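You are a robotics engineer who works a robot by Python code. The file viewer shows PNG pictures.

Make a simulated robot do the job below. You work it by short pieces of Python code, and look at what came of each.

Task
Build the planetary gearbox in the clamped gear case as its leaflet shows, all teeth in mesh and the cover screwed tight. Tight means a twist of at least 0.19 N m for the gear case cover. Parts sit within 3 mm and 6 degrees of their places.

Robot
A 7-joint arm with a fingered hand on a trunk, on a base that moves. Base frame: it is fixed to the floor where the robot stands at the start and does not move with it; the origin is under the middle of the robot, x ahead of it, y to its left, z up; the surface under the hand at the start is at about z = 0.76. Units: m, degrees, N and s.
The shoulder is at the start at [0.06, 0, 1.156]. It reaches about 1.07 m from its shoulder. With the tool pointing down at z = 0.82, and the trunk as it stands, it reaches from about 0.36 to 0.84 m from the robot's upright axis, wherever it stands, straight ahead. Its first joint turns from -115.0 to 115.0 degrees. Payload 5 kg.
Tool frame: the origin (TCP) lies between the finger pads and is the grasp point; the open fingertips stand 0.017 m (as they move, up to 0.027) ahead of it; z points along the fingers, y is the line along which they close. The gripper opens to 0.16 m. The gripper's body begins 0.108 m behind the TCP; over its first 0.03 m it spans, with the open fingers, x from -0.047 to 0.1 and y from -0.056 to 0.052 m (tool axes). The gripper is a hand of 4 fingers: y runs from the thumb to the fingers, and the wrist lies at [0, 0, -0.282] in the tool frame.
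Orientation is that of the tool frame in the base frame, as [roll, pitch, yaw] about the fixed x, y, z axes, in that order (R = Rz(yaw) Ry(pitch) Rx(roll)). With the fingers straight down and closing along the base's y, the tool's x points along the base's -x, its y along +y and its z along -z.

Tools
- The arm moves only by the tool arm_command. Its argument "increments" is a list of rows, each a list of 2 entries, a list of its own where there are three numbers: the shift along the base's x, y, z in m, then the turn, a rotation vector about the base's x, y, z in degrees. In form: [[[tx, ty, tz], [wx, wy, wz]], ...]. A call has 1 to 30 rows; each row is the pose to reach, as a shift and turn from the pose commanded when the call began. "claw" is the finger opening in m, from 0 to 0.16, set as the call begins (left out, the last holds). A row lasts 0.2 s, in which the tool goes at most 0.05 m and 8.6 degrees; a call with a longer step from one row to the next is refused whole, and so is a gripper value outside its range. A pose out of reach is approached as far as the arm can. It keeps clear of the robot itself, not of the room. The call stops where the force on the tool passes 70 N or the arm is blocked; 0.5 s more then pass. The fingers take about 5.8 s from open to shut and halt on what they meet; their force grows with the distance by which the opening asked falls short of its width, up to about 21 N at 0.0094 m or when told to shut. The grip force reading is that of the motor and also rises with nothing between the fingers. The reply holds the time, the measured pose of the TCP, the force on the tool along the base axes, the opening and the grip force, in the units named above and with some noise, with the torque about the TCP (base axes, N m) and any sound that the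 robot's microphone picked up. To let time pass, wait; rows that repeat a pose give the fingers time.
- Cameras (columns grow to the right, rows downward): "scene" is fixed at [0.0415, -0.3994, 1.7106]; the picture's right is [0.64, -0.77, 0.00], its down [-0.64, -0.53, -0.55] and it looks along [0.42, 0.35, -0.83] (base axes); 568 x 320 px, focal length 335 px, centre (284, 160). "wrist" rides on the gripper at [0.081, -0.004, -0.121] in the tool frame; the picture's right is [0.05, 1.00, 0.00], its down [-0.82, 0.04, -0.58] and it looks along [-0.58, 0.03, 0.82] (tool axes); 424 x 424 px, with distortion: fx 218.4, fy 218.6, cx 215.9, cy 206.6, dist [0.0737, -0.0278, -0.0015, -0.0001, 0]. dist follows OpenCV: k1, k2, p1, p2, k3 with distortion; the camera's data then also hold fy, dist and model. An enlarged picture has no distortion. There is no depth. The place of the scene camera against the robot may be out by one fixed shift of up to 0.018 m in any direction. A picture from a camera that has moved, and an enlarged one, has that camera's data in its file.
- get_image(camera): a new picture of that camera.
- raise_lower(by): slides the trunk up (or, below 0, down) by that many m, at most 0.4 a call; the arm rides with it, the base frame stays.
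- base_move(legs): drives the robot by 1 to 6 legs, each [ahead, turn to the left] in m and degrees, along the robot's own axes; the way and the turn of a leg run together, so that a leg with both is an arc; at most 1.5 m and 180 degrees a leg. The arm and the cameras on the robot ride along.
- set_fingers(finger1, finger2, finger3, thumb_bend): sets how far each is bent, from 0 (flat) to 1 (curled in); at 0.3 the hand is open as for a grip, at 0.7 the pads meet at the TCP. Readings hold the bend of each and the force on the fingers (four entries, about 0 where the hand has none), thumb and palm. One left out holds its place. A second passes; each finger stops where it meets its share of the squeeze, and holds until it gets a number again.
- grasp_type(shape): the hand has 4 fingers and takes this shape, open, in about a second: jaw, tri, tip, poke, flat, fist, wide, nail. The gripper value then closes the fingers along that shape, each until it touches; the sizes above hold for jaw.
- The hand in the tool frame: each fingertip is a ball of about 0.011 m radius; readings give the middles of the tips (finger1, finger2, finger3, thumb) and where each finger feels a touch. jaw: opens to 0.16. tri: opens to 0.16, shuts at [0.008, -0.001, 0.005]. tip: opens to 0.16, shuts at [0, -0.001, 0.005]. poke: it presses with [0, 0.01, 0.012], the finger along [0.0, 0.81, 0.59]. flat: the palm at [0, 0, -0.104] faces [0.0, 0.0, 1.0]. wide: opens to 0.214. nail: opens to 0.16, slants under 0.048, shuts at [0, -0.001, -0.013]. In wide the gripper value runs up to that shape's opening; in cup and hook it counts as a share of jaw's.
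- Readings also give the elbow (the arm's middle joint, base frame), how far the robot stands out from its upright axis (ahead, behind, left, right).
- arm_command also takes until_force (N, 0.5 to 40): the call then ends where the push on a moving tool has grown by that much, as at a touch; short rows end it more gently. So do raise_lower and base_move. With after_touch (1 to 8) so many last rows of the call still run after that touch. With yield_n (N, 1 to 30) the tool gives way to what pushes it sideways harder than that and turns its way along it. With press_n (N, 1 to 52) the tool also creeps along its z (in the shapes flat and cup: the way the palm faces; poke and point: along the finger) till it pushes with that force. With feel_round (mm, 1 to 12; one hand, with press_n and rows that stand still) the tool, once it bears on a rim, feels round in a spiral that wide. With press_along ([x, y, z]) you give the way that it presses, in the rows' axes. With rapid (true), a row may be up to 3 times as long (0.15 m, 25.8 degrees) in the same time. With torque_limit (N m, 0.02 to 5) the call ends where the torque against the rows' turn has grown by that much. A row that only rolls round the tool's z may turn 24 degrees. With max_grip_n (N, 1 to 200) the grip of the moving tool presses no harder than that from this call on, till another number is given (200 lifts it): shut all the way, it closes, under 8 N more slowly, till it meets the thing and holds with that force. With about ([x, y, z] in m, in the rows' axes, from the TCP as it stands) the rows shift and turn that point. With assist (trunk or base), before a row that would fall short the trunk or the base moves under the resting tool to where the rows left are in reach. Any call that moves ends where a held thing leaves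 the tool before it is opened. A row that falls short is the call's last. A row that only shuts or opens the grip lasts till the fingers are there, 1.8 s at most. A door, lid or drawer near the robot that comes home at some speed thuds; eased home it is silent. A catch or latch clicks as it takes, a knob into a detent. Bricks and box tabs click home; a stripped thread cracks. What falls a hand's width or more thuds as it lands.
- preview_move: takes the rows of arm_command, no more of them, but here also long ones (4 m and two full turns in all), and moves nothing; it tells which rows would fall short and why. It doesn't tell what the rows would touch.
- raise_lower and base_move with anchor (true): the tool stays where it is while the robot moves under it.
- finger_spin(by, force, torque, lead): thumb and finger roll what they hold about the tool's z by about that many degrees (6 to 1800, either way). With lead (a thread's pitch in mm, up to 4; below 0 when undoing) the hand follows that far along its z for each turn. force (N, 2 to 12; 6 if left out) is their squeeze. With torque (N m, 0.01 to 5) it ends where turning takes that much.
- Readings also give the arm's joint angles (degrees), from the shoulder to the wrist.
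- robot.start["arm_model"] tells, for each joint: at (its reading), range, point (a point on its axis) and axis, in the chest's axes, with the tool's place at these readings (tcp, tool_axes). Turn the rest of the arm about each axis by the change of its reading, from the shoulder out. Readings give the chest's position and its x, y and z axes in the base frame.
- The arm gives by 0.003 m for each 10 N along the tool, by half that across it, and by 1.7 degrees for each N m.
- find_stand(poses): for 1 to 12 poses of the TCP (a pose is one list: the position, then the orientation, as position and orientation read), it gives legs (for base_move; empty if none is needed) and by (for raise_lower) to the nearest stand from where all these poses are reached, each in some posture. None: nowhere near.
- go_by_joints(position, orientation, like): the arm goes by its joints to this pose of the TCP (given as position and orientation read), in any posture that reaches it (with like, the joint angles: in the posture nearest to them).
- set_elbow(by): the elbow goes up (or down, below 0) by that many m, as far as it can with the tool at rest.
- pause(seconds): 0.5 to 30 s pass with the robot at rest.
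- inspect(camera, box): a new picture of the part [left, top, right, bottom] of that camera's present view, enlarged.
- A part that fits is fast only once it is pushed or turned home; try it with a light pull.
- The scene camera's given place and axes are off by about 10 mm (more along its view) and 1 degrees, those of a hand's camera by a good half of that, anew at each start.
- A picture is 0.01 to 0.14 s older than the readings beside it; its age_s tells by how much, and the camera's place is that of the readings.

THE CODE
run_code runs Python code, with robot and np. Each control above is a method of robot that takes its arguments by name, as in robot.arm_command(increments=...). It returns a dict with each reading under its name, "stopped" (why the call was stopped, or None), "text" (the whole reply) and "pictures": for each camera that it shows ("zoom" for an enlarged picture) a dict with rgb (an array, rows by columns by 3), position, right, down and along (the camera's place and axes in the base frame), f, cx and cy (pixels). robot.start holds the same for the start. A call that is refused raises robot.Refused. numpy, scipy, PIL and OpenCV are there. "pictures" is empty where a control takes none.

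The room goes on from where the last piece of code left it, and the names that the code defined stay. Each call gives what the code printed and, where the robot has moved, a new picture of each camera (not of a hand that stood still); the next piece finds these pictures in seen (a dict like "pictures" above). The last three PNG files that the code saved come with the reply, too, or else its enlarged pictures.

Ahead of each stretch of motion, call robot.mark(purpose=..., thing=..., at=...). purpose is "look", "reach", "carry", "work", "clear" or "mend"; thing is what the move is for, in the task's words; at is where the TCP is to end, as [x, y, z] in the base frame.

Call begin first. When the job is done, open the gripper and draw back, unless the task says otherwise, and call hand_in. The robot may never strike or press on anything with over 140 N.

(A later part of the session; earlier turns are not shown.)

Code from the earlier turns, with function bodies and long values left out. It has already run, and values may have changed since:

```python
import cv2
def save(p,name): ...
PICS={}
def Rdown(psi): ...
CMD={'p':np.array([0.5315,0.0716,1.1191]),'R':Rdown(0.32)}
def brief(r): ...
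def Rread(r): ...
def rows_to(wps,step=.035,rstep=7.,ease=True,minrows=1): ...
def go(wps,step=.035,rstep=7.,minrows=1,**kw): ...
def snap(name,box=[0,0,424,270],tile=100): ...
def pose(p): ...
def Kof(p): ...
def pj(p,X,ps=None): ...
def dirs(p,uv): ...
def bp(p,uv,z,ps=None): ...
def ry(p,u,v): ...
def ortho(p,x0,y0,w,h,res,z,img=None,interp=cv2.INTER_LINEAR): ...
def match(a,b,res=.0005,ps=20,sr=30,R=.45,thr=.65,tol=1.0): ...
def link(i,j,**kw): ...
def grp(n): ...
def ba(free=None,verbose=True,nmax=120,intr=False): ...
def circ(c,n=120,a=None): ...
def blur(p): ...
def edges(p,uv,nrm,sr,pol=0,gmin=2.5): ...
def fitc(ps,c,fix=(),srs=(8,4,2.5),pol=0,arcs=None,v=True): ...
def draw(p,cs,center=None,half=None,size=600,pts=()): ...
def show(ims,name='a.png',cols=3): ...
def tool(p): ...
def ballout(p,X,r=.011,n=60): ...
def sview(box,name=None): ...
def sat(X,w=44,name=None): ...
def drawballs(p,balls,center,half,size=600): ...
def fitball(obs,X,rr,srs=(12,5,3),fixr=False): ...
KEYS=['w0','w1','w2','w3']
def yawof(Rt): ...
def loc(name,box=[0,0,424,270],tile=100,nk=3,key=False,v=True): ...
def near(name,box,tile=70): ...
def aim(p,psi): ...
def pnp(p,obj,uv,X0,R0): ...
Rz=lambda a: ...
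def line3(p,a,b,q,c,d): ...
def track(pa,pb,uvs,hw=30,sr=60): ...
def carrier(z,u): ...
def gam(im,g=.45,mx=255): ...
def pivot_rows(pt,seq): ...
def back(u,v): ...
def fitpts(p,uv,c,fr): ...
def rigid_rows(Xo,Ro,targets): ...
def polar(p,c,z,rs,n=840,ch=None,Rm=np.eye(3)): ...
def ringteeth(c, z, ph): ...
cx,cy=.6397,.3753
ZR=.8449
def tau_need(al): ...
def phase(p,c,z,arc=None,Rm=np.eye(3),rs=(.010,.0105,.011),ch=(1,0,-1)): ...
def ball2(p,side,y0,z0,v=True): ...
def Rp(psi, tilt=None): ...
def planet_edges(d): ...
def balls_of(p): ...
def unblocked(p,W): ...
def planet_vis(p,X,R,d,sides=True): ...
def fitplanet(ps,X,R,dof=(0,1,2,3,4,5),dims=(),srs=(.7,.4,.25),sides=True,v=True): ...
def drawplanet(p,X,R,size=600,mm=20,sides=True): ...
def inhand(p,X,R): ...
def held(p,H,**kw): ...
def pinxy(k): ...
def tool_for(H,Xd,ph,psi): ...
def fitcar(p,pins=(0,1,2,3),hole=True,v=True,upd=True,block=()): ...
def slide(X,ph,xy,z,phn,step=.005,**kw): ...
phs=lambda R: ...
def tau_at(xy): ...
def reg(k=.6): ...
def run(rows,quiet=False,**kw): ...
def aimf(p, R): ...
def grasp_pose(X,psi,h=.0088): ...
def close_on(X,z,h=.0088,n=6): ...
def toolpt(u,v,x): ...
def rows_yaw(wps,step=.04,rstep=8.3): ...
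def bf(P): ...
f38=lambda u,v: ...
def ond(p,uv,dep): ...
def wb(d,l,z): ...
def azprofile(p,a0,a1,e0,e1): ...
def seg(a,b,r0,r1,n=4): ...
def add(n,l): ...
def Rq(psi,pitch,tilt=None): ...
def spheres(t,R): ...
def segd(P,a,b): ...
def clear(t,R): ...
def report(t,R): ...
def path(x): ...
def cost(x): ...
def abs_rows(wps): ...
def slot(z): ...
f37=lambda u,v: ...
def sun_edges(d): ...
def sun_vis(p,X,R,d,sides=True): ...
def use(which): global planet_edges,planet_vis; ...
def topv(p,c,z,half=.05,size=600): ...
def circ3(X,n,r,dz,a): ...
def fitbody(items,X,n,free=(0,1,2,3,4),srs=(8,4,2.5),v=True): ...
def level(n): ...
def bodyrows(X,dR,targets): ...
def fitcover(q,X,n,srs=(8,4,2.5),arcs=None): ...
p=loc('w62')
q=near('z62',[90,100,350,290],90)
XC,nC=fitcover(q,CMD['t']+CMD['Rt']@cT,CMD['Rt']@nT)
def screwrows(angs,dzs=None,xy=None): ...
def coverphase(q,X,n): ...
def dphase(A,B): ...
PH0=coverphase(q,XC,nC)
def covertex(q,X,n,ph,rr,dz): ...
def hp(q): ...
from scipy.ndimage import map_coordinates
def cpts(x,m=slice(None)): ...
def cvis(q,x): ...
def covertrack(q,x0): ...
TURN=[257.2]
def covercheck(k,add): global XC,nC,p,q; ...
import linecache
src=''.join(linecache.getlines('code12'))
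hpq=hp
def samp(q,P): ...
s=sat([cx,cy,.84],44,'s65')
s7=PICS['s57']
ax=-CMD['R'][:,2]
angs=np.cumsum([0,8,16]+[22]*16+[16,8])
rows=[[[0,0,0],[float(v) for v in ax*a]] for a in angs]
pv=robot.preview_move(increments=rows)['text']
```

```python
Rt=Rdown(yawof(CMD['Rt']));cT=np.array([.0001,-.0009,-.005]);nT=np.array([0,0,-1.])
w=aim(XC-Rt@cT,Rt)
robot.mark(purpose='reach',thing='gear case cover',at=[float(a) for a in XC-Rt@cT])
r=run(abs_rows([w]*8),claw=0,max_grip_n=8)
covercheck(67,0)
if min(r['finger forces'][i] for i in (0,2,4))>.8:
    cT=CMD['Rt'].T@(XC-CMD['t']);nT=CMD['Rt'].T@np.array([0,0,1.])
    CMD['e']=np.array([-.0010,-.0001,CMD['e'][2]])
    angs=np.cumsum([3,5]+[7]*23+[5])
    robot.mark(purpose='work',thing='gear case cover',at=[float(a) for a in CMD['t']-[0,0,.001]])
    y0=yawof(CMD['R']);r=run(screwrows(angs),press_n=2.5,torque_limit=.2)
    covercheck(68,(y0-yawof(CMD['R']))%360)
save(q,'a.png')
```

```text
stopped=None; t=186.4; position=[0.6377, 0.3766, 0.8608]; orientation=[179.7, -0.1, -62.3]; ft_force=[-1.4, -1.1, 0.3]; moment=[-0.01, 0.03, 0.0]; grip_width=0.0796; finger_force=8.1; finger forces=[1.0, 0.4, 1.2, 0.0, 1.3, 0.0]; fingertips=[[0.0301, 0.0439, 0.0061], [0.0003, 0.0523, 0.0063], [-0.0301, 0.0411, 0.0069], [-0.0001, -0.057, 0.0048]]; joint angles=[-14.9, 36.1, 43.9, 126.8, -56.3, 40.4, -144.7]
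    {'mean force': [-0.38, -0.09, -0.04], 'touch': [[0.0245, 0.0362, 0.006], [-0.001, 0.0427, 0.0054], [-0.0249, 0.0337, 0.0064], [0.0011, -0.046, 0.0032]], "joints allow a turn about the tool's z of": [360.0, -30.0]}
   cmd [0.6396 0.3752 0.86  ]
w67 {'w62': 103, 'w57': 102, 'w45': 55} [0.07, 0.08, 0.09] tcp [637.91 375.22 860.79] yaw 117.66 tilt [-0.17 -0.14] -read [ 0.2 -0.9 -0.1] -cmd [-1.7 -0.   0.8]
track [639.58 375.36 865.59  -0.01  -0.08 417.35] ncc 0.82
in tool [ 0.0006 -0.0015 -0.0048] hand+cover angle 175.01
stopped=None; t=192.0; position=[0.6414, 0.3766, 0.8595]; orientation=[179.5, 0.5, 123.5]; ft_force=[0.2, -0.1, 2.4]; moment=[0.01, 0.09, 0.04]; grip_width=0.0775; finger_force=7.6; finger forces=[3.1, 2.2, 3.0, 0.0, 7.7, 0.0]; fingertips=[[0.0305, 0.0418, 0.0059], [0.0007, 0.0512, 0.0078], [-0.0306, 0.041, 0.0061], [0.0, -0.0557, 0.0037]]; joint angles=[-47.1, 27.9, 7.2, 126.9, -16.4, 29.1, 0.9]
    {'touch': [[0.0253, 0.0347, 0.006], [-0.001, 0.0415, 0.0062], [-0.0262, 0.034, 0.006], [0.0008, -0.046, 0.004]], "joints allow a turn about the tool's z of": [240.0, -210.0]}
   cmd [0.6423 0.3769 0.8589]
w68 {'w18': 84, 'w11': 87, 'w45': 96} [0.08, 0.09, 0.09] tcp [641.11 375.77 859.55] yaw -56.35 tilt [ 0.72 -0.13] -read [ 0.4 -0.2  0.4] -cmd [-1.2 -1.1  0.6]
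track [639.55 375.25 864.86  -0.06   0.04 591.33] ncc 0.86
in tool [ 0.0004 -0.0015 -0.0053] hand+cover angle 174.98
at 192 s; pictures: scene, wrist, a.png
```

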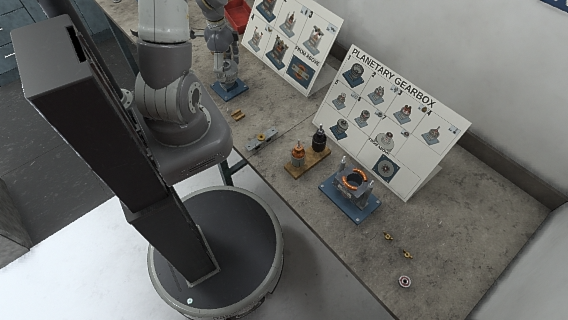

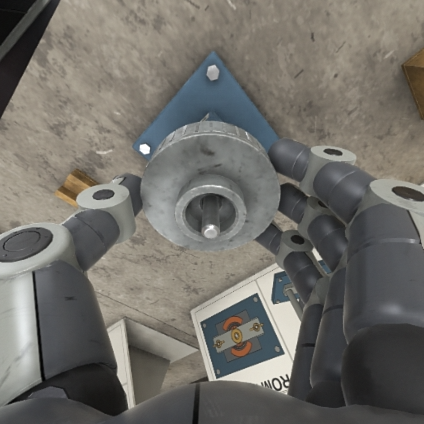

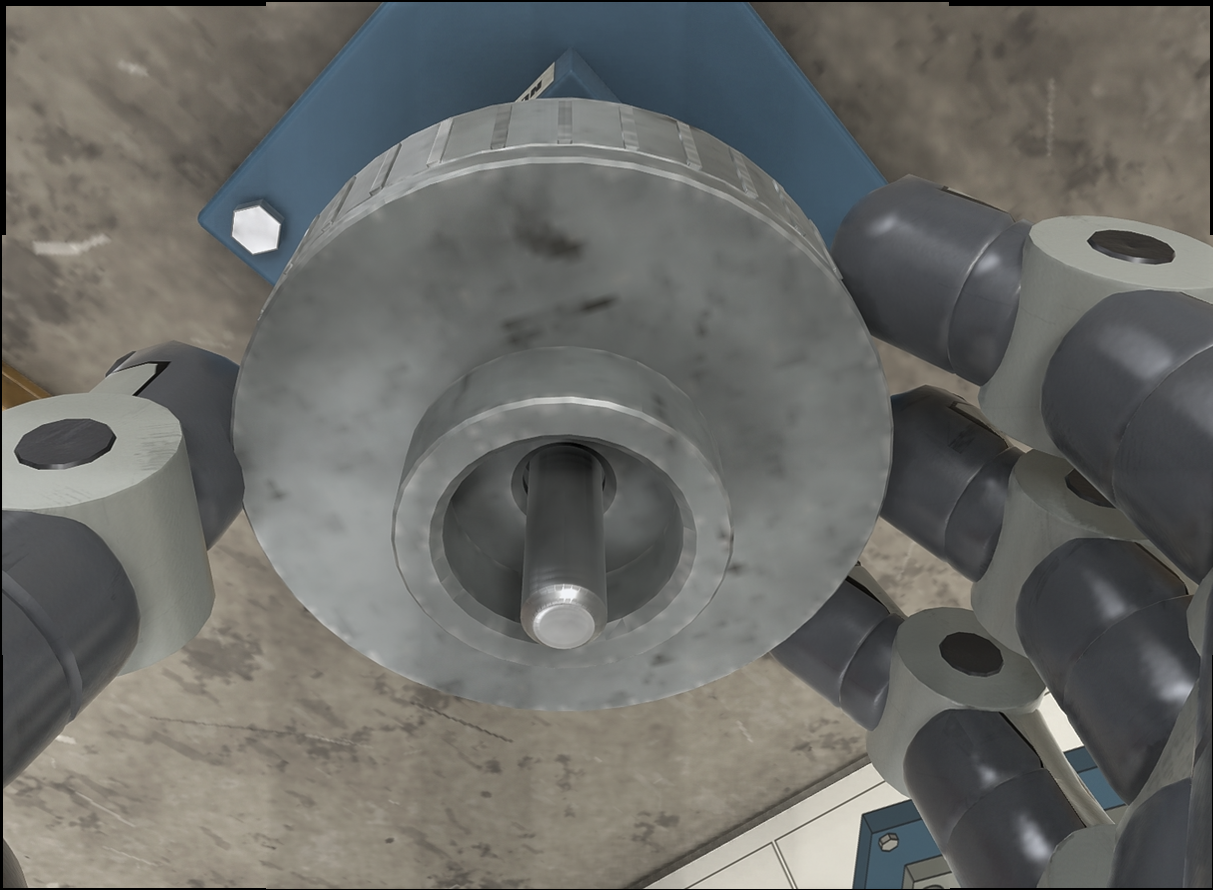

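```python
def stroke(angs,k,lim=.17,**kw):
    global cT,nT,r
    cT=CMD['Rt'].T@(XC-CMD['t']);nT=CMD['Rt'].T@np.array([0,0,1.])
    robot.mark(purpose='work',thing='gear case cover',at=[float(a) for a in CMD['t']-[0,0,.0015*angs[-1]/360]])
    y0=yawof(CMD['R']);r=run(screwrows(angs),torque_limit=lim,**kw)
    covercheck(k,(y0-yawof(CMD['R'])+20)%360-20);save(q,'a.png')
CMD['e']=np.array([-.0012,-.0005,CMD['e'][2]])
stroke(np.cumsum([3,5]+[7]*14+[4.5]*14),69,press_n=2.5)
```

```text
stopped=None; t=198.4; position=[0.6388, 0.374, 0.8579]; orientation=[179.5, 1.0, -45.5]; ft_force=[-0.9, 0.6, 3.5]; moment=[0.01, -0.07, 0.06]; grip_width=0.0776; finger_force=8.1; finger forces=[2.9, 2.5, 3.4, 0.0, 7.8, 0.1]; fingertips=[[0.0305, 0.0418, 0.0059], [0.0002, 0.0502, 0.0063], [-0.0306, 0.041, 0.0061], [0.0, -0.0557, 0.0037]]; joint angles=[-83.0, 32.8, -33.9, 126.4, 27.7, 36.7, 126.8]
    {'touch': [[0.0256, 0.0347, 0.0057], [-0.0006, 0.0418, 0.0055], [-0.0259, 0.0329, 0.0057], [0.0013, -0.0467, 0.0039]], "joints allow a turn about the tool's z of": [70.0, -360.0]}
   cmd [0.6397 0.3743 0.8573]
w69 {'w62': 178, 'w57': 87, 'w45': 57} [0.08, 0.08, 0.08] tcp [638.02 374.46 858.59] yaw 134.57 tilt [-0.99  0.41] -read [ 0.2 -0.2  0.2] -cmd [-1.7  0.2  1.3]
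track [639.53 375.32 864.15   0.01  -0.08 760.49] ncc 0.80
in tool [ 0.0004 -0.0016 -0.0056] hand+cover angle 175.07
at 198 s; pictures: scene, wrist, a.png
```

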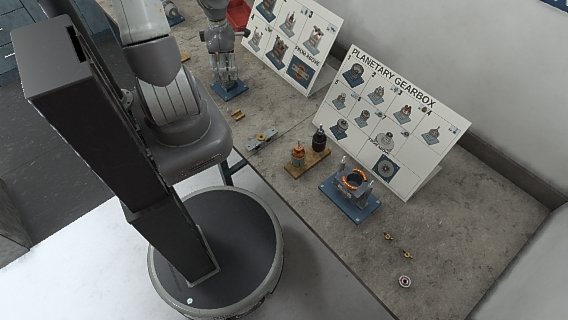

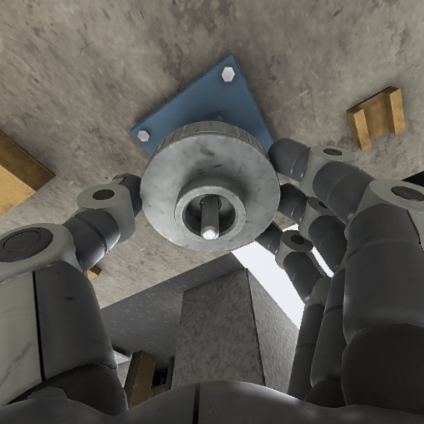

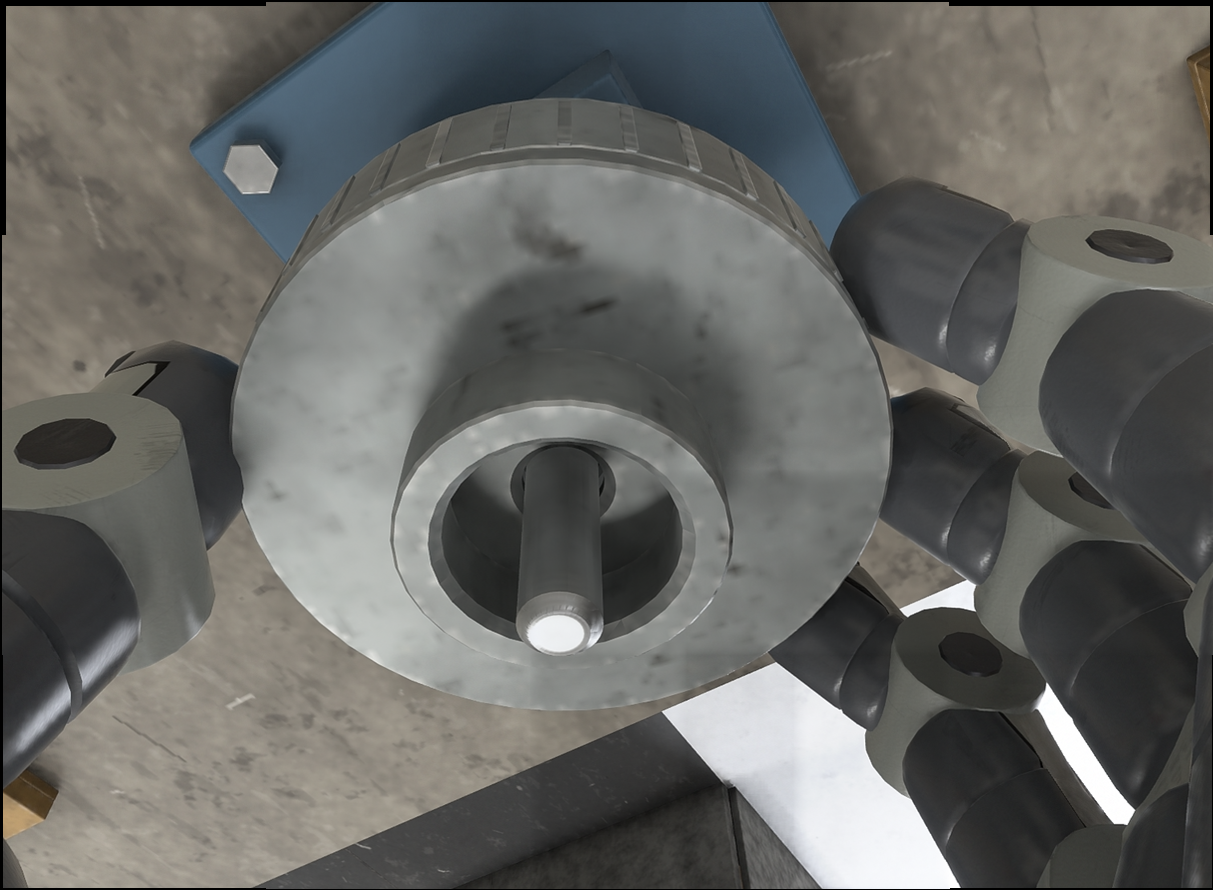

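```python
CMD['e']=np.array([-.0013,.0003,CMD['e'][2]])
stroke(np.cumsum([3,5]+[6.3]*7+[5]),70,press_n=2.5)
```

```text
stopped=None; t=200.8; position=[0.6377, 0.376, 0.8585]; orientation=[179.7, 1.0, -102.6]; ft_force=[-1.0, 2.2, 3.3]; moment=[0.0, -0.02, 0.05]; grip_width=0.0776; finger_force=8.5; finger forces=[3.0, 2.4, 3.5, 0.1, 7.7, 0.1]; fingertips=[[0.0305, 0.0418, 0.0059], [0.0002, 0.0502, 0.0063], [-0.0306, 0.041, 0.0061], [0.0, -0.0557, 0.0037]]; joint angles=[-94.9, 38.3, -47.8, 127.3, 41.6, 42.4, 169.7]
    {'touch': [[0.0244, 0.0353, 0.0051], [-0.0003, 0.0423, 0.0055], [-0.0257, 0.0329, 0.006], [0.0008, -0.0451, 0.0047]], "joints allow a turn about the tool's z of": [20.0, -360.0]}
   cmd [0.6386 0.3763 0.8579]
w70 {'w57': 134, 'w11': 60, 'w13': 55} [0.08, 0.09, 0.07] tcp [637.85 376.15 858.35] yaw 77.56 tilt [-0.04  1.05] -read [-0.   0.3  0.4] -cmd [-0.8 -0.2  0.4]
track [639.58 375.38 863.9   -0.04  -0.06 817.52] ncc 0.83
in tool [ 0.0003 -0.0018 -0.0056] hand+cover angle 175.08
at 201 s; pictures: scene, wrist, a.png
```

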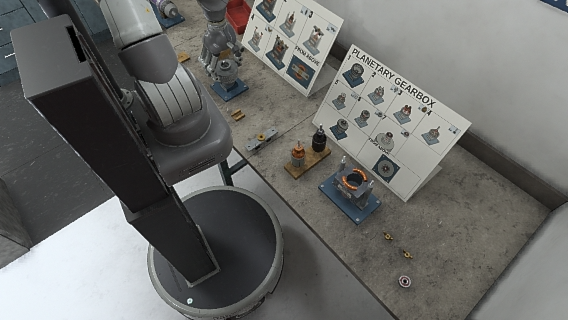

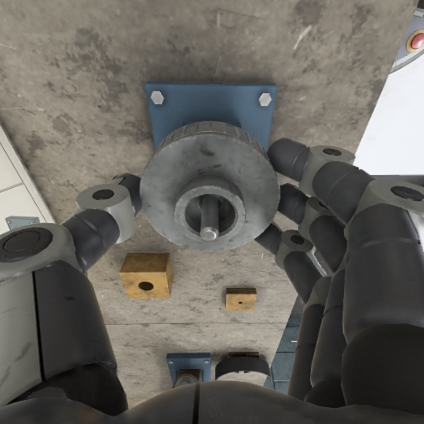

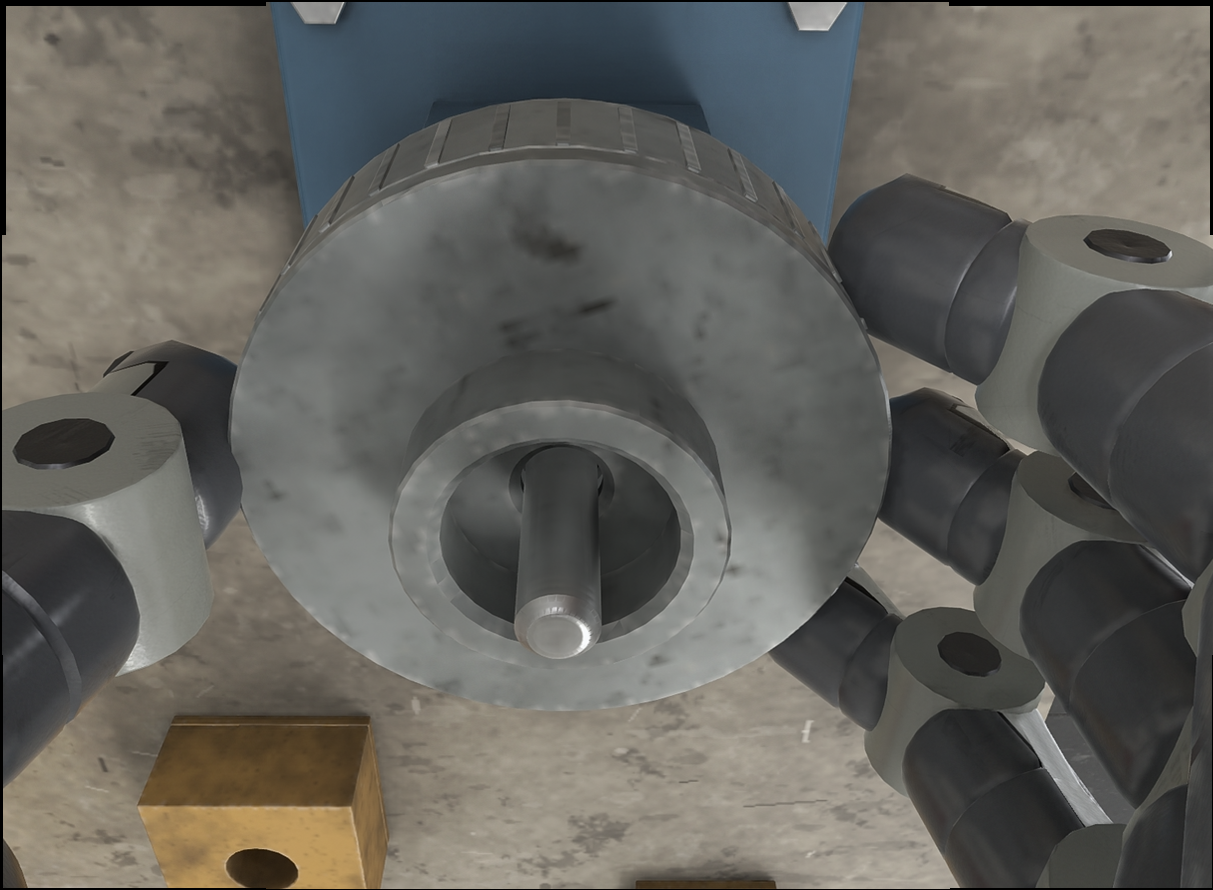

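```python
def regrip(k):
    global cT,nT,r
    ax=-CMD['R'][:,2]
    angs=np.cumsum([0,8,16]+[22]*16+[16,8])
    rows=[[[0,0,0],[float(v) for v in ax*a]] for a in angs]
    pv=robot.preview_move(increments=rows)['text'];assert pv.startswith('every'),pv
    robot.mark(purpose='reach',thing='gear case cover',at=[float(a) for a in CMD['t']])
    r=run(rows,claw=.104);assert not r['stopped']
    covercheck(k,0)
    Rt=Rdown(yawof(CMD['Rt']));cT=np.array([.0003,-.0011,-.0048])
    w=aim(XC-Rt@cT,Rt)
    r=run(abs_rows([w]*8),claw=0,max_grip_n=8)
    covercheck(k+1,0)
regrip(71)
if min(r['finger forces'][i] for i in (0,2,4))>.6:
    CMD['e']=np.array([-.0012,-.0004,CMD['e'][2]])
    stroke(np.cumsum([3,5]+[6.2]*26+[4]),73,press_n=2.5)
save(q,'a.png')
```

```text
stopped=None; t=206.4; position=[0.6379, 0.3754, 0.8582]; orientation=[179.8, 1.0, -62.2]; ft_force=[-0.7, -1.0, 0.1]; moment=[0.04, -0.01, 0.04]; grip_width=0.1016; finger_force=0.1; finger forces=[0.0, 0.0, 0.0, 0.0, 0.0, 0.0]; fingertips=[[0.0304, 0.0627, 0.0064], [0.0003, 0.0617, 0.0061], [-0.03, 0.0616, 0.0068], [0.0003, -0.0661, 0.0039]]; joint angles=[-12.1, 37.9, 46.4, 126.9, -58.9, 40.7, -143.5]
    {"joints allow a turn about the tool's z of": [360.0, -30.0]}
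   cmd [0.6386 0.3763 0.8579]
w71 {'w62': 88, 'w57': 93, 'w45': 56} [0.07, 0.07, 0.12] tcp [638.12 375.69 857.39] yaw 117.76 tilt [-0.57  0.84] -read [ 0.4 -0.2 -0.3] -cmd [-0.5 -0.6 -0.5]
track [639.64 375.3  863.99  -0.05  -0.04 817.72] ncc 0.81
in tool [ 0.0009 -0.0012 -0.0066] hand+cover angle 215.48
stopped=None; t=208.5; position=[0.6381, 0.376, 0.8597]; orientation=[-180.0, 0.0, -62.4]; ft_force=[-1.6, -0.3, 0.3]; moment=[0.0, 0.03, 0.03]; grip_width=0.0801; finger_force=8.0; finger forces=[0.7, 0.0, 1.2, 0.0, 1.0, 0.1]; fingertips=[[0.0297, 0.0429, 0.0057], [0.0005, 0.053, 0.0075], [-0.0295, 0.0423, 0.0071], [-0.0004, -0.0578, 0.0038]]; joint angles=[-13.1, 37.3, 45.9, 127.0, -59.4, 41.1, -142.5]
    {'mean force': [-0.28, -0.37, 0.04], 'touch': [[0.0247, 0.0352, 0.0058], None, [-0.0245, 0.0338, 0.0069], [0.0002, -0.0456, 0.0037]], "joints allow a turn about the tool's z of": [360.0, -30.0]}
   cmd [0.639  0.3757 0.8597]
w72 {'w62': 105, 'w57': 101, 'w45': 54} [0.08, 0.08, 0.09] tcp [637.92 375.06 859.18] yaw 117.57 tilt [0.03 0.04] -read [ 0.1 -0.3 -0.1] -cmd [-1.1 -0.6 -0.5]
track [639.61 375.31 864.    -0.09   0.   817.72] ncc 0.81
in tool [ 0.0006 -0.0016 -0.0048] hand+cover angle 215.29
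stopped=None; t=214.6; position=[0.6412, 0.3768, 0.8574]; orientation=[179.7, 0.4, 124.1]; ft_force=[-1.2, 0.4, 2.7]; moment=[-0.06, 0.07, 0.04]; grip_width=0.0765; finger_force=8.0; finger forces=[3.6, 2.1, 2.7, 0.0, 8.9, 0.1]; fingertips=[[0.03, 0.0416, 0.0062], [0.0005, 0.0509, 0.0061], [-0.0303, 0.0416, 0.0062], [0.0002, -0.055, 0.0032]]; joint angles=[-44.2, 28.4, 10.4, 126.7, -20.0, 29.6, 3.3]
    {'touch': [[0.0244, 0.0348, 0.0067], [0.0003, 0.0424, 0.0065], [-0.0242, 0.0341, 0.0063], [0.0, -0.0463, 0.0039]], "joints allow a turn about the tool's z of": [240.0, -210.0]}
   cmd [0.6421 0.3771 0.8568]
w73 {'w18': 83, 'w11': 84, 'w45': 92} [0.08, 0.09, 0.09] tcp [641.17 375.76 857.89] yaw -55.76 tilt [ 0.43 -0.27] -read [ 0.6 -0.3  0. ] -cmd [-0.9 -1.3  1.1]
track [639.47 375.32 863.29   0.04  -0.03 990.8 ] ncc 0.83
in tool [ 0.0005 -0.0016 -0.0054] hand+cover angle 215.04
at 215 s; pictures: scene, wrist, a.png
```

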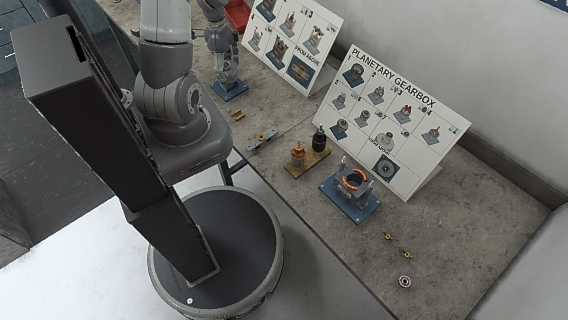

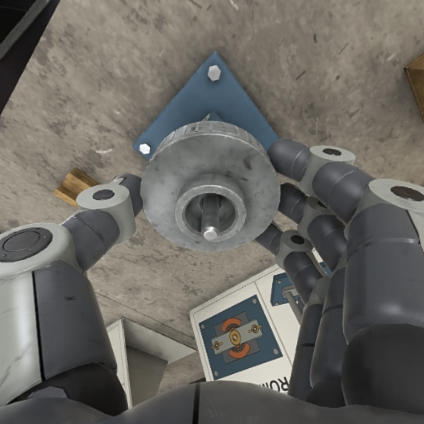

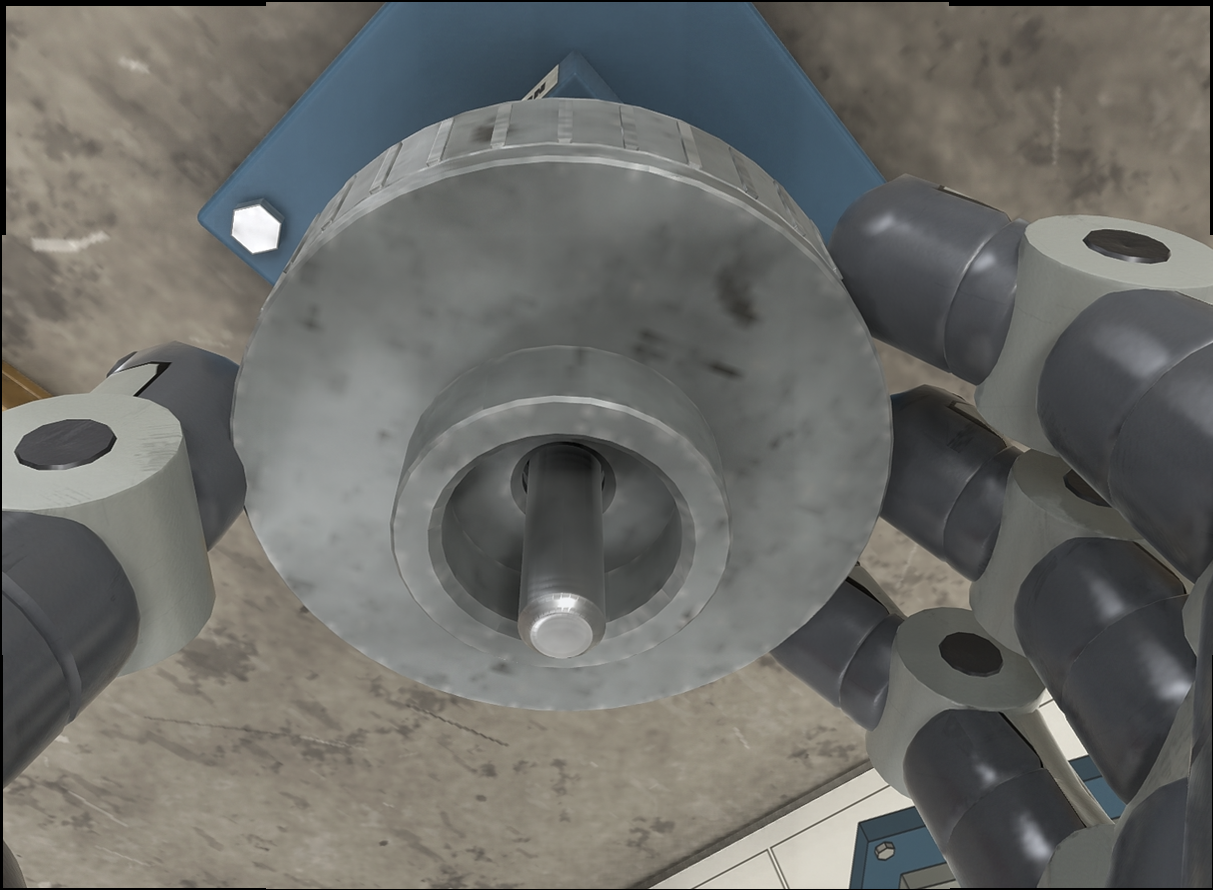

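```python
CMD['e']=np.array([-.0012,-.001,CMD['e'][2]])
stroke(np.cumsum([3]+[4.5]*29),74,lim=.15,press_n=2.5)
```

```text
stopped=stopped in row 19: the torque grew by the amount asked; the commanded pose is now the measured one; t=219.2; position=[0.6396, 0.3741, 0.8588]; orientation=[179.8, 0.2, 43.3]; ft_force=[-0.8, 0.1, 0.7]; moment=[0.05, -0.01, 0.02]; grip_width=0.0765; finger_force=8.4; finger forces=[3.3, 2.4, 3.1, 0.0, 7.9, 0.0]; fingertips=[[0.03, 0.0411, 0.008], [0.0005, 0.0509, 0.0061], [-0.0301, 0.0402, 0.0064], [0.0002, -0.055, 0.0032]]; joint angles=[-61.4, 28.4, -9.1, 126.6, 1.7, 30.0, 64.2]
    {'touch': [[0.0251, 0.0339, 0.007], [0.0, 0.0416, 0.0072], [-0.0253, 0.0329, 0.0063], [-0.0009, -0.0464, 0.0039]], "joints allow a turn about the tool's z of": [160.0, -290.0], 'stopped in row 19': 'the torque grew by the amount asked; the commanded pose is now the measured one'}
   cmd [0.6405 0.3744 0.8582]
w74 {'w64': 107, 'w45': 51, 'w11': 63} [0.08, 0.09, 0.09] tcp [640.6  373.48 857.78] yaw -136.73 tilt [-0.17 -0.31] -read [ 0.9  0.2 -0.7] -cmd [ 0.1 -0.9 -0.4]
track [ 639.6   375.3   862.9     0.01   -0.07 1071.7 ] ncc 0.85
in tool [ 0.0005 -0.002  -0.0051] hand+cover angle 214.97
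at 219 s; pictures: scene, wrist, a.png
```

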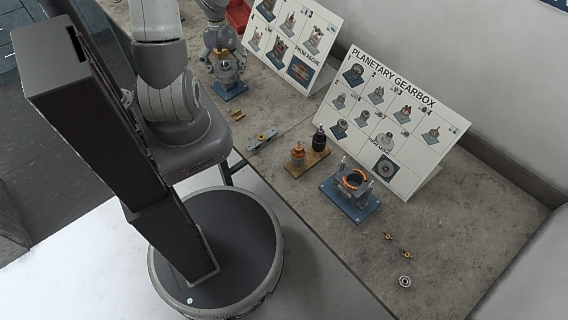

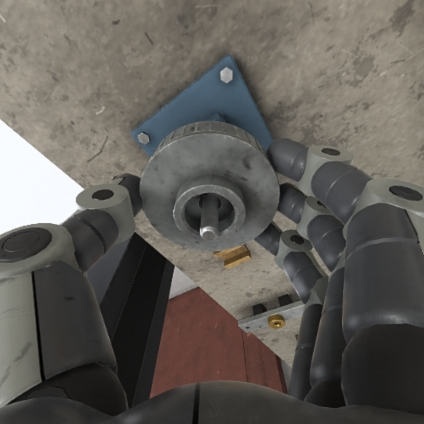

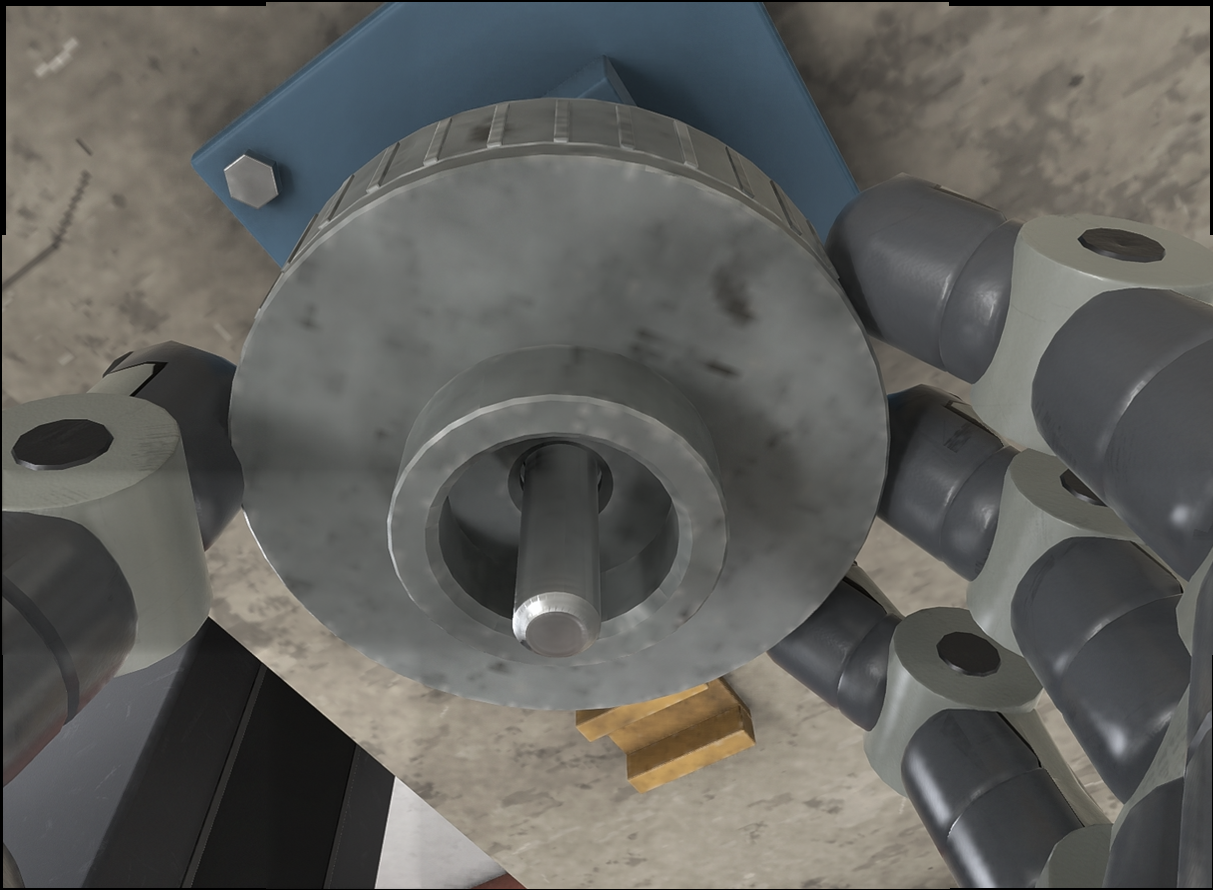

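```python
CMD['e']=np.array([-.0004,-.0008,CMD['e'][2]])
stroke(np.array([.7,1.4,2.1,2.8,3.5,4.2]),75,lim=.3,max_grip_n=10)
print(r['text'])
```

```text
stopped=stopped in row 5: the torque grew by the amount asked; the commanded pose is now the measured one; t=221.2; position=[0.6396, 0.3741, 0.8585]; orientation=[179.8, 0.2, 41.2]; ft_force=[-1.0, -0.5, 0.5]; moment=[0.03, 0.0, 0.16]; grip_width=0.0763; finger_force=10.2; finger forces=[4.8, 2.4, 3.2, 0.0, 9.7, 0.1]; fingertips=[[0.0301, 0.0404, 0.0061], [-0.0006, 0.0515, 0.0062], [-0.0301, 0.0402, 0.0064], [0.0002, -0.055, 0.0032]]; joint angles=[-61.6, 28.4, -9.4, 126.6, 2.5, 29.9, 65.6]
    {'touch': [[0.0252, 0.0344, 0.0056], [0.0001, 0.042, 0.006], [-0.025, 0.0331, 0.0057], [0.0004, -0.0463, 0.0045]], "joints allow a turn about the tool's z of": [160.0, -290.0], 'stopped in row 5': 'the torque grew by the amount asked; the commanded pose is now the measured one'}
   cmd [0.6405 0.3744 0.8579]
w75 {'w64': 96, 'w45': 49, 'w11': 54} [0.1, 0.09, 0.11] tcp [640.53 373.42 857.52] yaw -138.80 tilt [-0.18 -0.15] -read [ 0.4 -0.3 -0.6] -cmd [ 0.  -1.  -0.4]
track [ 639.58  375.29  862.91   -0.01   -0.08 1073.38] ncc 0.84
in tool [ 0.0005 -0.002  -0.0054] hand+cover angle 214.58
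t: 221.2
position: [0.6396, 0.3741, 0.8585]
orientation: [179.8, 0.2, 41.2]
ft_force: [-1.0, -0.5, 0.5]
moment: [0.03, 0.0, 0.16]
grip_width: 0.0763
finger_force: 10.2
shape: jaw
bend: [0.55, 0.5, 0.55, 0.49]
finger forces: [4.8, 2.4, 3.2, 0.0, 9.7, 0.1]
fingertips: [[0.0301, 0.0404, 0.0061], [-0.0006, 0.0515, 0.0062], [-0.0301, 0.0402, 0.0064], [0.0002, -0.055, 0.0032]]
touch: [[0.0252, 0.0344, 0.0056], [0.0001, 0.042, 0.006], [-0.025, 0.0331, 0.0057], [0.0004, -0.0463, 0.0045]]
joint angles: [-61.6, 28.4, -9.4, 126.6, 2.5, 29.9, 65.6]
elbow: [0.4591, 0.2826, 1.4772]
joints allow a turn about the tool's z of: [160.0, -290.0]
trunk travel left (down, up): [-0.764, 0.226]
robot x, y, heading: [0.2315, 0.1645, -19.9]
stands out: [0.406, 0.302, 0.437, 0.345]
chest position: [0.2326, 0.1625, 1.1555]
chest axes: [[0.941, -0.3384, 0.0], [0.3384, 0.941, -0.0002], [0.0, 0.0002, 1.0]]
stopped in row 5: the torque grew by the amount asked; the commanded pose is now the measured one
at 221 s; pictures: scene, wrist, a.png
```

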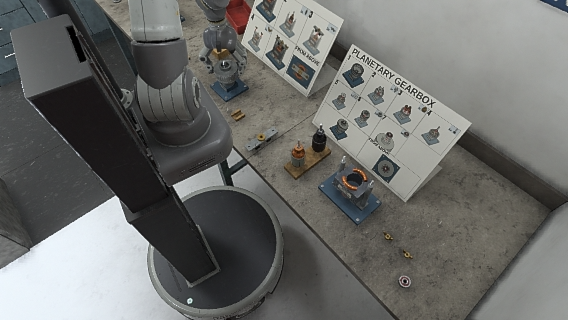

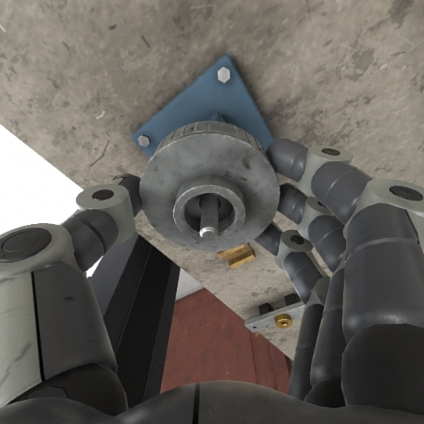

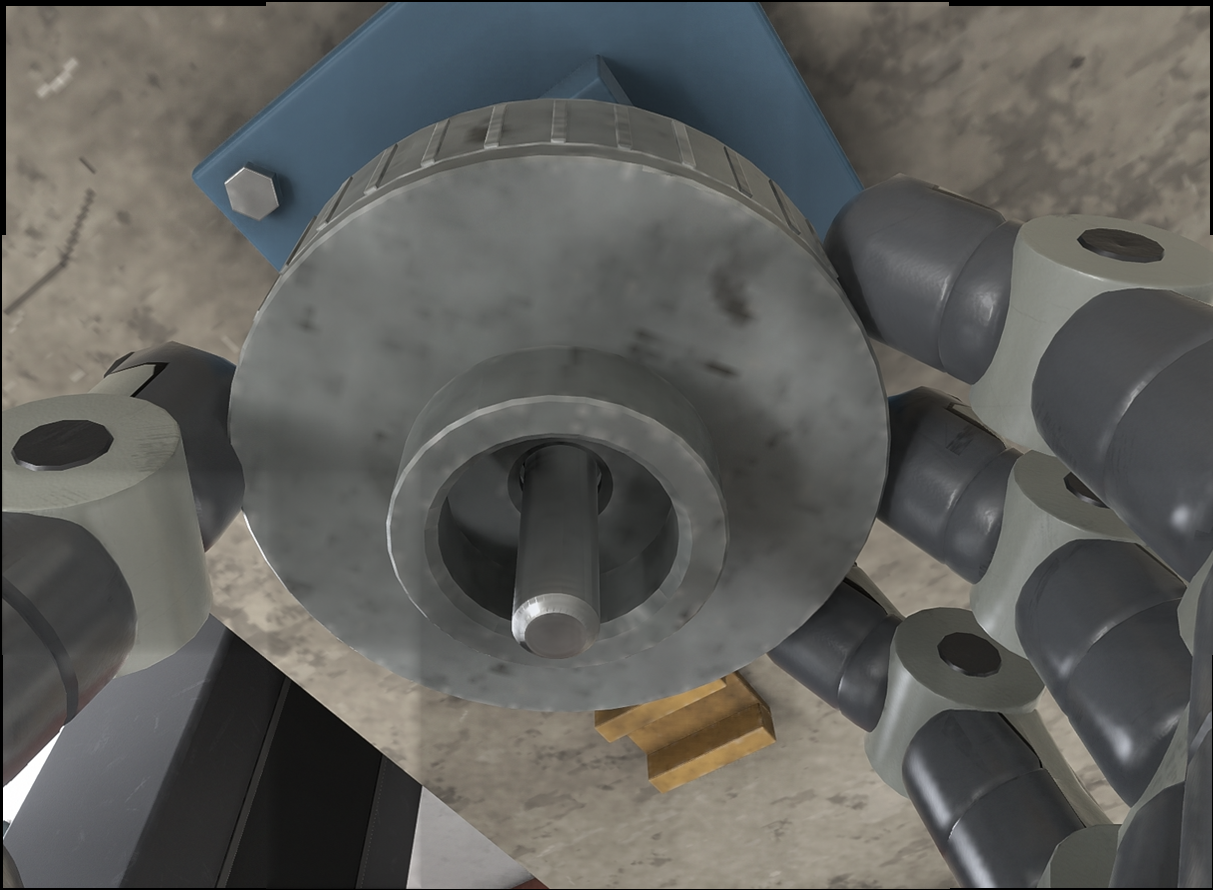

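```python
stroke(np.array([.4,.8,.8,.8]),76,lim=.3)
print(r['text'])
g=robot.get_image(camera='wrist');print(g['text'])
```

```text
stopped=None; t=222.5; position=[0.6395, 0.3742, 0.8585]; orientation=[179.9, 0.2, 40.6]; ft_force=[-2.1, -0.7, 0.6]; moment=[0.03, -0.02, 0.3]; grip_width=0.0763; finger_force=9.9; finger forces=[5.2, 2.6, 3.1, 0.1, 9.7, 0.0]; fingertips=[[0.0301, 0.0404, 0.0061], [-0.0006, 0.0515, 0.0062], [-0.0303, 0.0413, 0.0062], [0.0002, -0.055, 0.0032]]; joint angles=[-61.7, 28.4, -9.6, 126.6, 2.7, 29.9, 66.0]
    {'mean force': [-0.45, -0.87, 0.22], 'touch': [[0.025, 0.0337, 0.0058], [0.0002, 0.0427, 0.0059], [-0.0244, 0.033, 0.0058], [0.0003, -0.046, 0.0033]], "joints allow a turn about the tool's z of": [160.0, -290.0]}
   cmd [0.6405 0.3744 0.8579]
w76 {'w64': 95, 'w45': 45, 'w11': 52} [0.09, 0.07, 0.07] tcp [640.44 373.53 857.51] yaw -139.28 tilt [-0.17 -0.13] -read [ 1.  -0.4 -0.5] -cmd [-0.1 -0.9 -0.4]
track [ 639.57  375.29  862.91   -0.01   -0.07 1073.58] ncc 0.85
in tool [ 0.0005 -0.0019 -0.0054] hand+cover angle 214.3
t: 222.5
position: [0.6395, 0.3742, 0.8585]
orientation: [179.9, 0.2, 40.6]
ft_force: [-2.1, -0.7, 0.6]
mean force: [-0.45, -0.87, 0.22]
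moment: [0.03, -0.02, 0.3]
grip_width: 0.0763
finger_force: 9.9
shape: jaw
bend: [0.55, 0.5, 0.55, 0.49]
finger forces: [5.2, 2.6, 3.1, 0.1, 9.7, 0.0]
fingertips: [[0.0301, 0.0404, 0.0061], [-0.0006, 0.0515, 0.0062], [-0.0303, 0.0413, 0.0062], [0.0002, -0.055, 0.0032]]
touch: [[0.025, 0.0337, 0.0058], [0.0002, 0.0427, 0.0059], [-0.0244, 0.033, 0.0058], [0.0003, -0.046, 0.0033]]
joint angles: [-61.7, 28.4, -9.6, 126.6, 2.7, 29.9, 66.0]
elbow: [0.4543, 0.2825, 1.4776]
joints allow a turn about the tool's z of: [160.0, -290.0]
trunk travel left (down, up): [-0.764, 0.226]
robot x, y, heading: [0.2315, 0.1645, -19.9]
stands out: [0.406, 0.302, 0.437, 0.345]
chest position: [0.2326, 0.1625, 1.1555]
chest axes: [[0.9411, -0.3382, 0.0], [0.3382, 0.9411, -0.0001], [0.0001, 0.0001, 1.0]]
taken
at 223 s; pictures: scene, wrist, a.png
```

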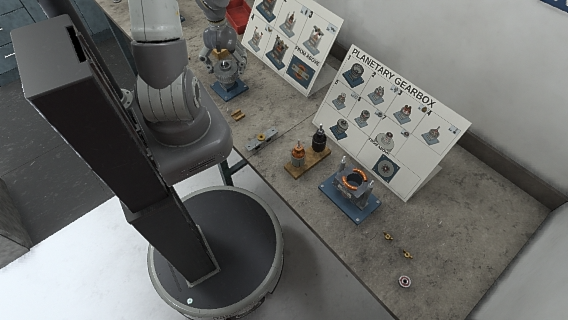

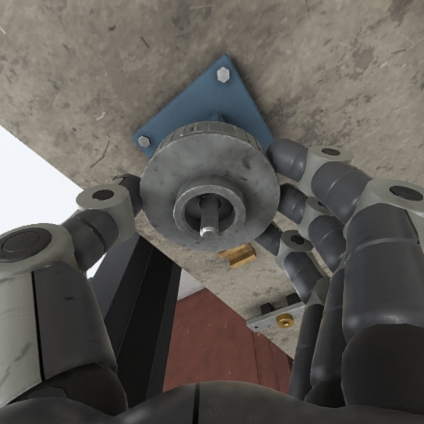

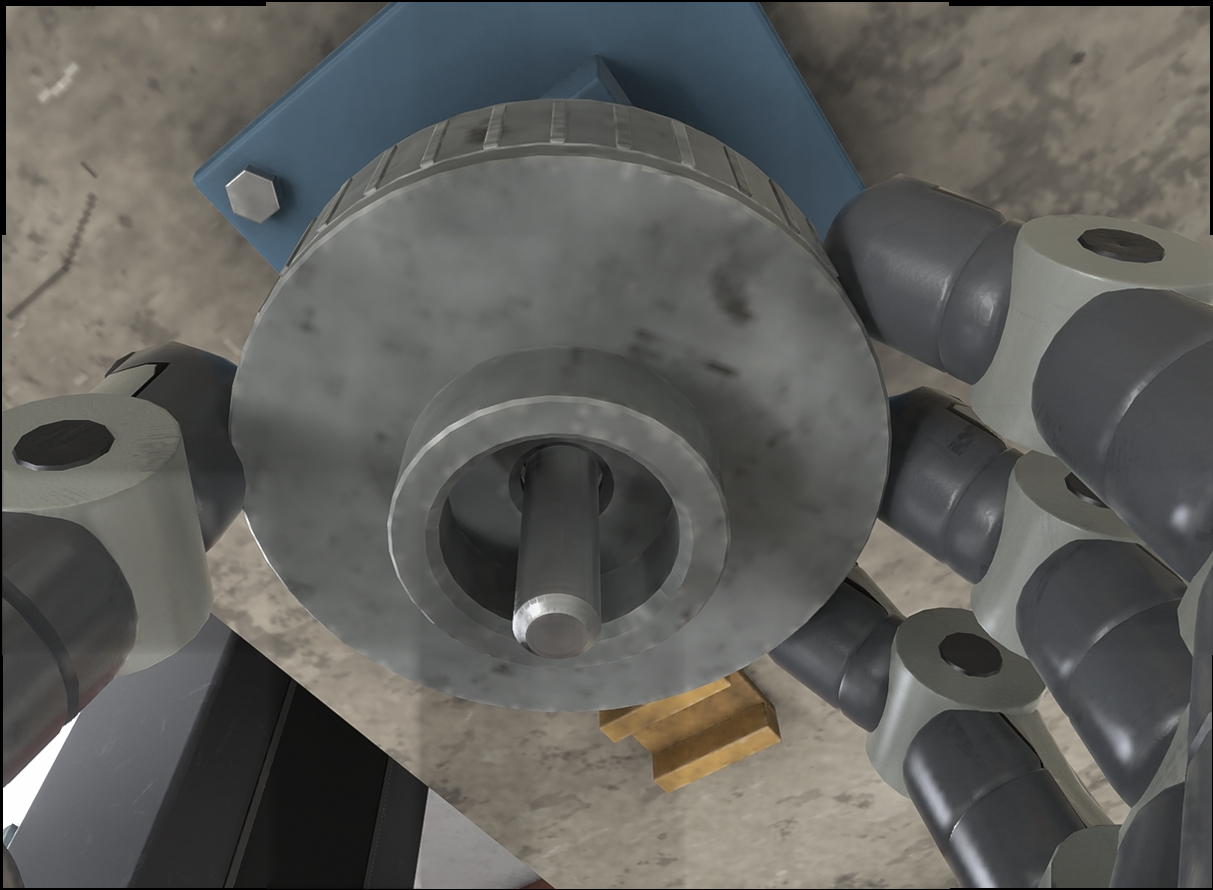

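```python
sb=sat([.415,-.505,.767],30,'sb')
BE=np.array([.415,-.505,.773,.0145])
ims=[draw(PICS[k],[BE,[*BE[:2],.76,.015]],size=600) for k in ['sb','zb31']]
for k in ['w0','w1','w26','w27','w28','w29','w30','w31','w32','w33']:
    p=PICS[k];C,R=pose(p)
    if ((BE[:3]-C)@R)[2]>0:
        u=pj(p,BE[:3])[0];H,W=p['rgb'].shape[:2]
        if 0<u[0]<W and 0<u[1]<H: print(k);ims.append(draw(p,[BE,[*BE[:2],.76,.015]],size=600))
show(ims[:6],'a.png')
rs=lambda im:cv2.resize(im,(800,500))
show([rs(PICS[k]['rgb']) for k in ['z5','z6','s6','z50','s40','s39']],'b.png',2)
```

```text
at 223 s; pictures: a.png, b.png
```

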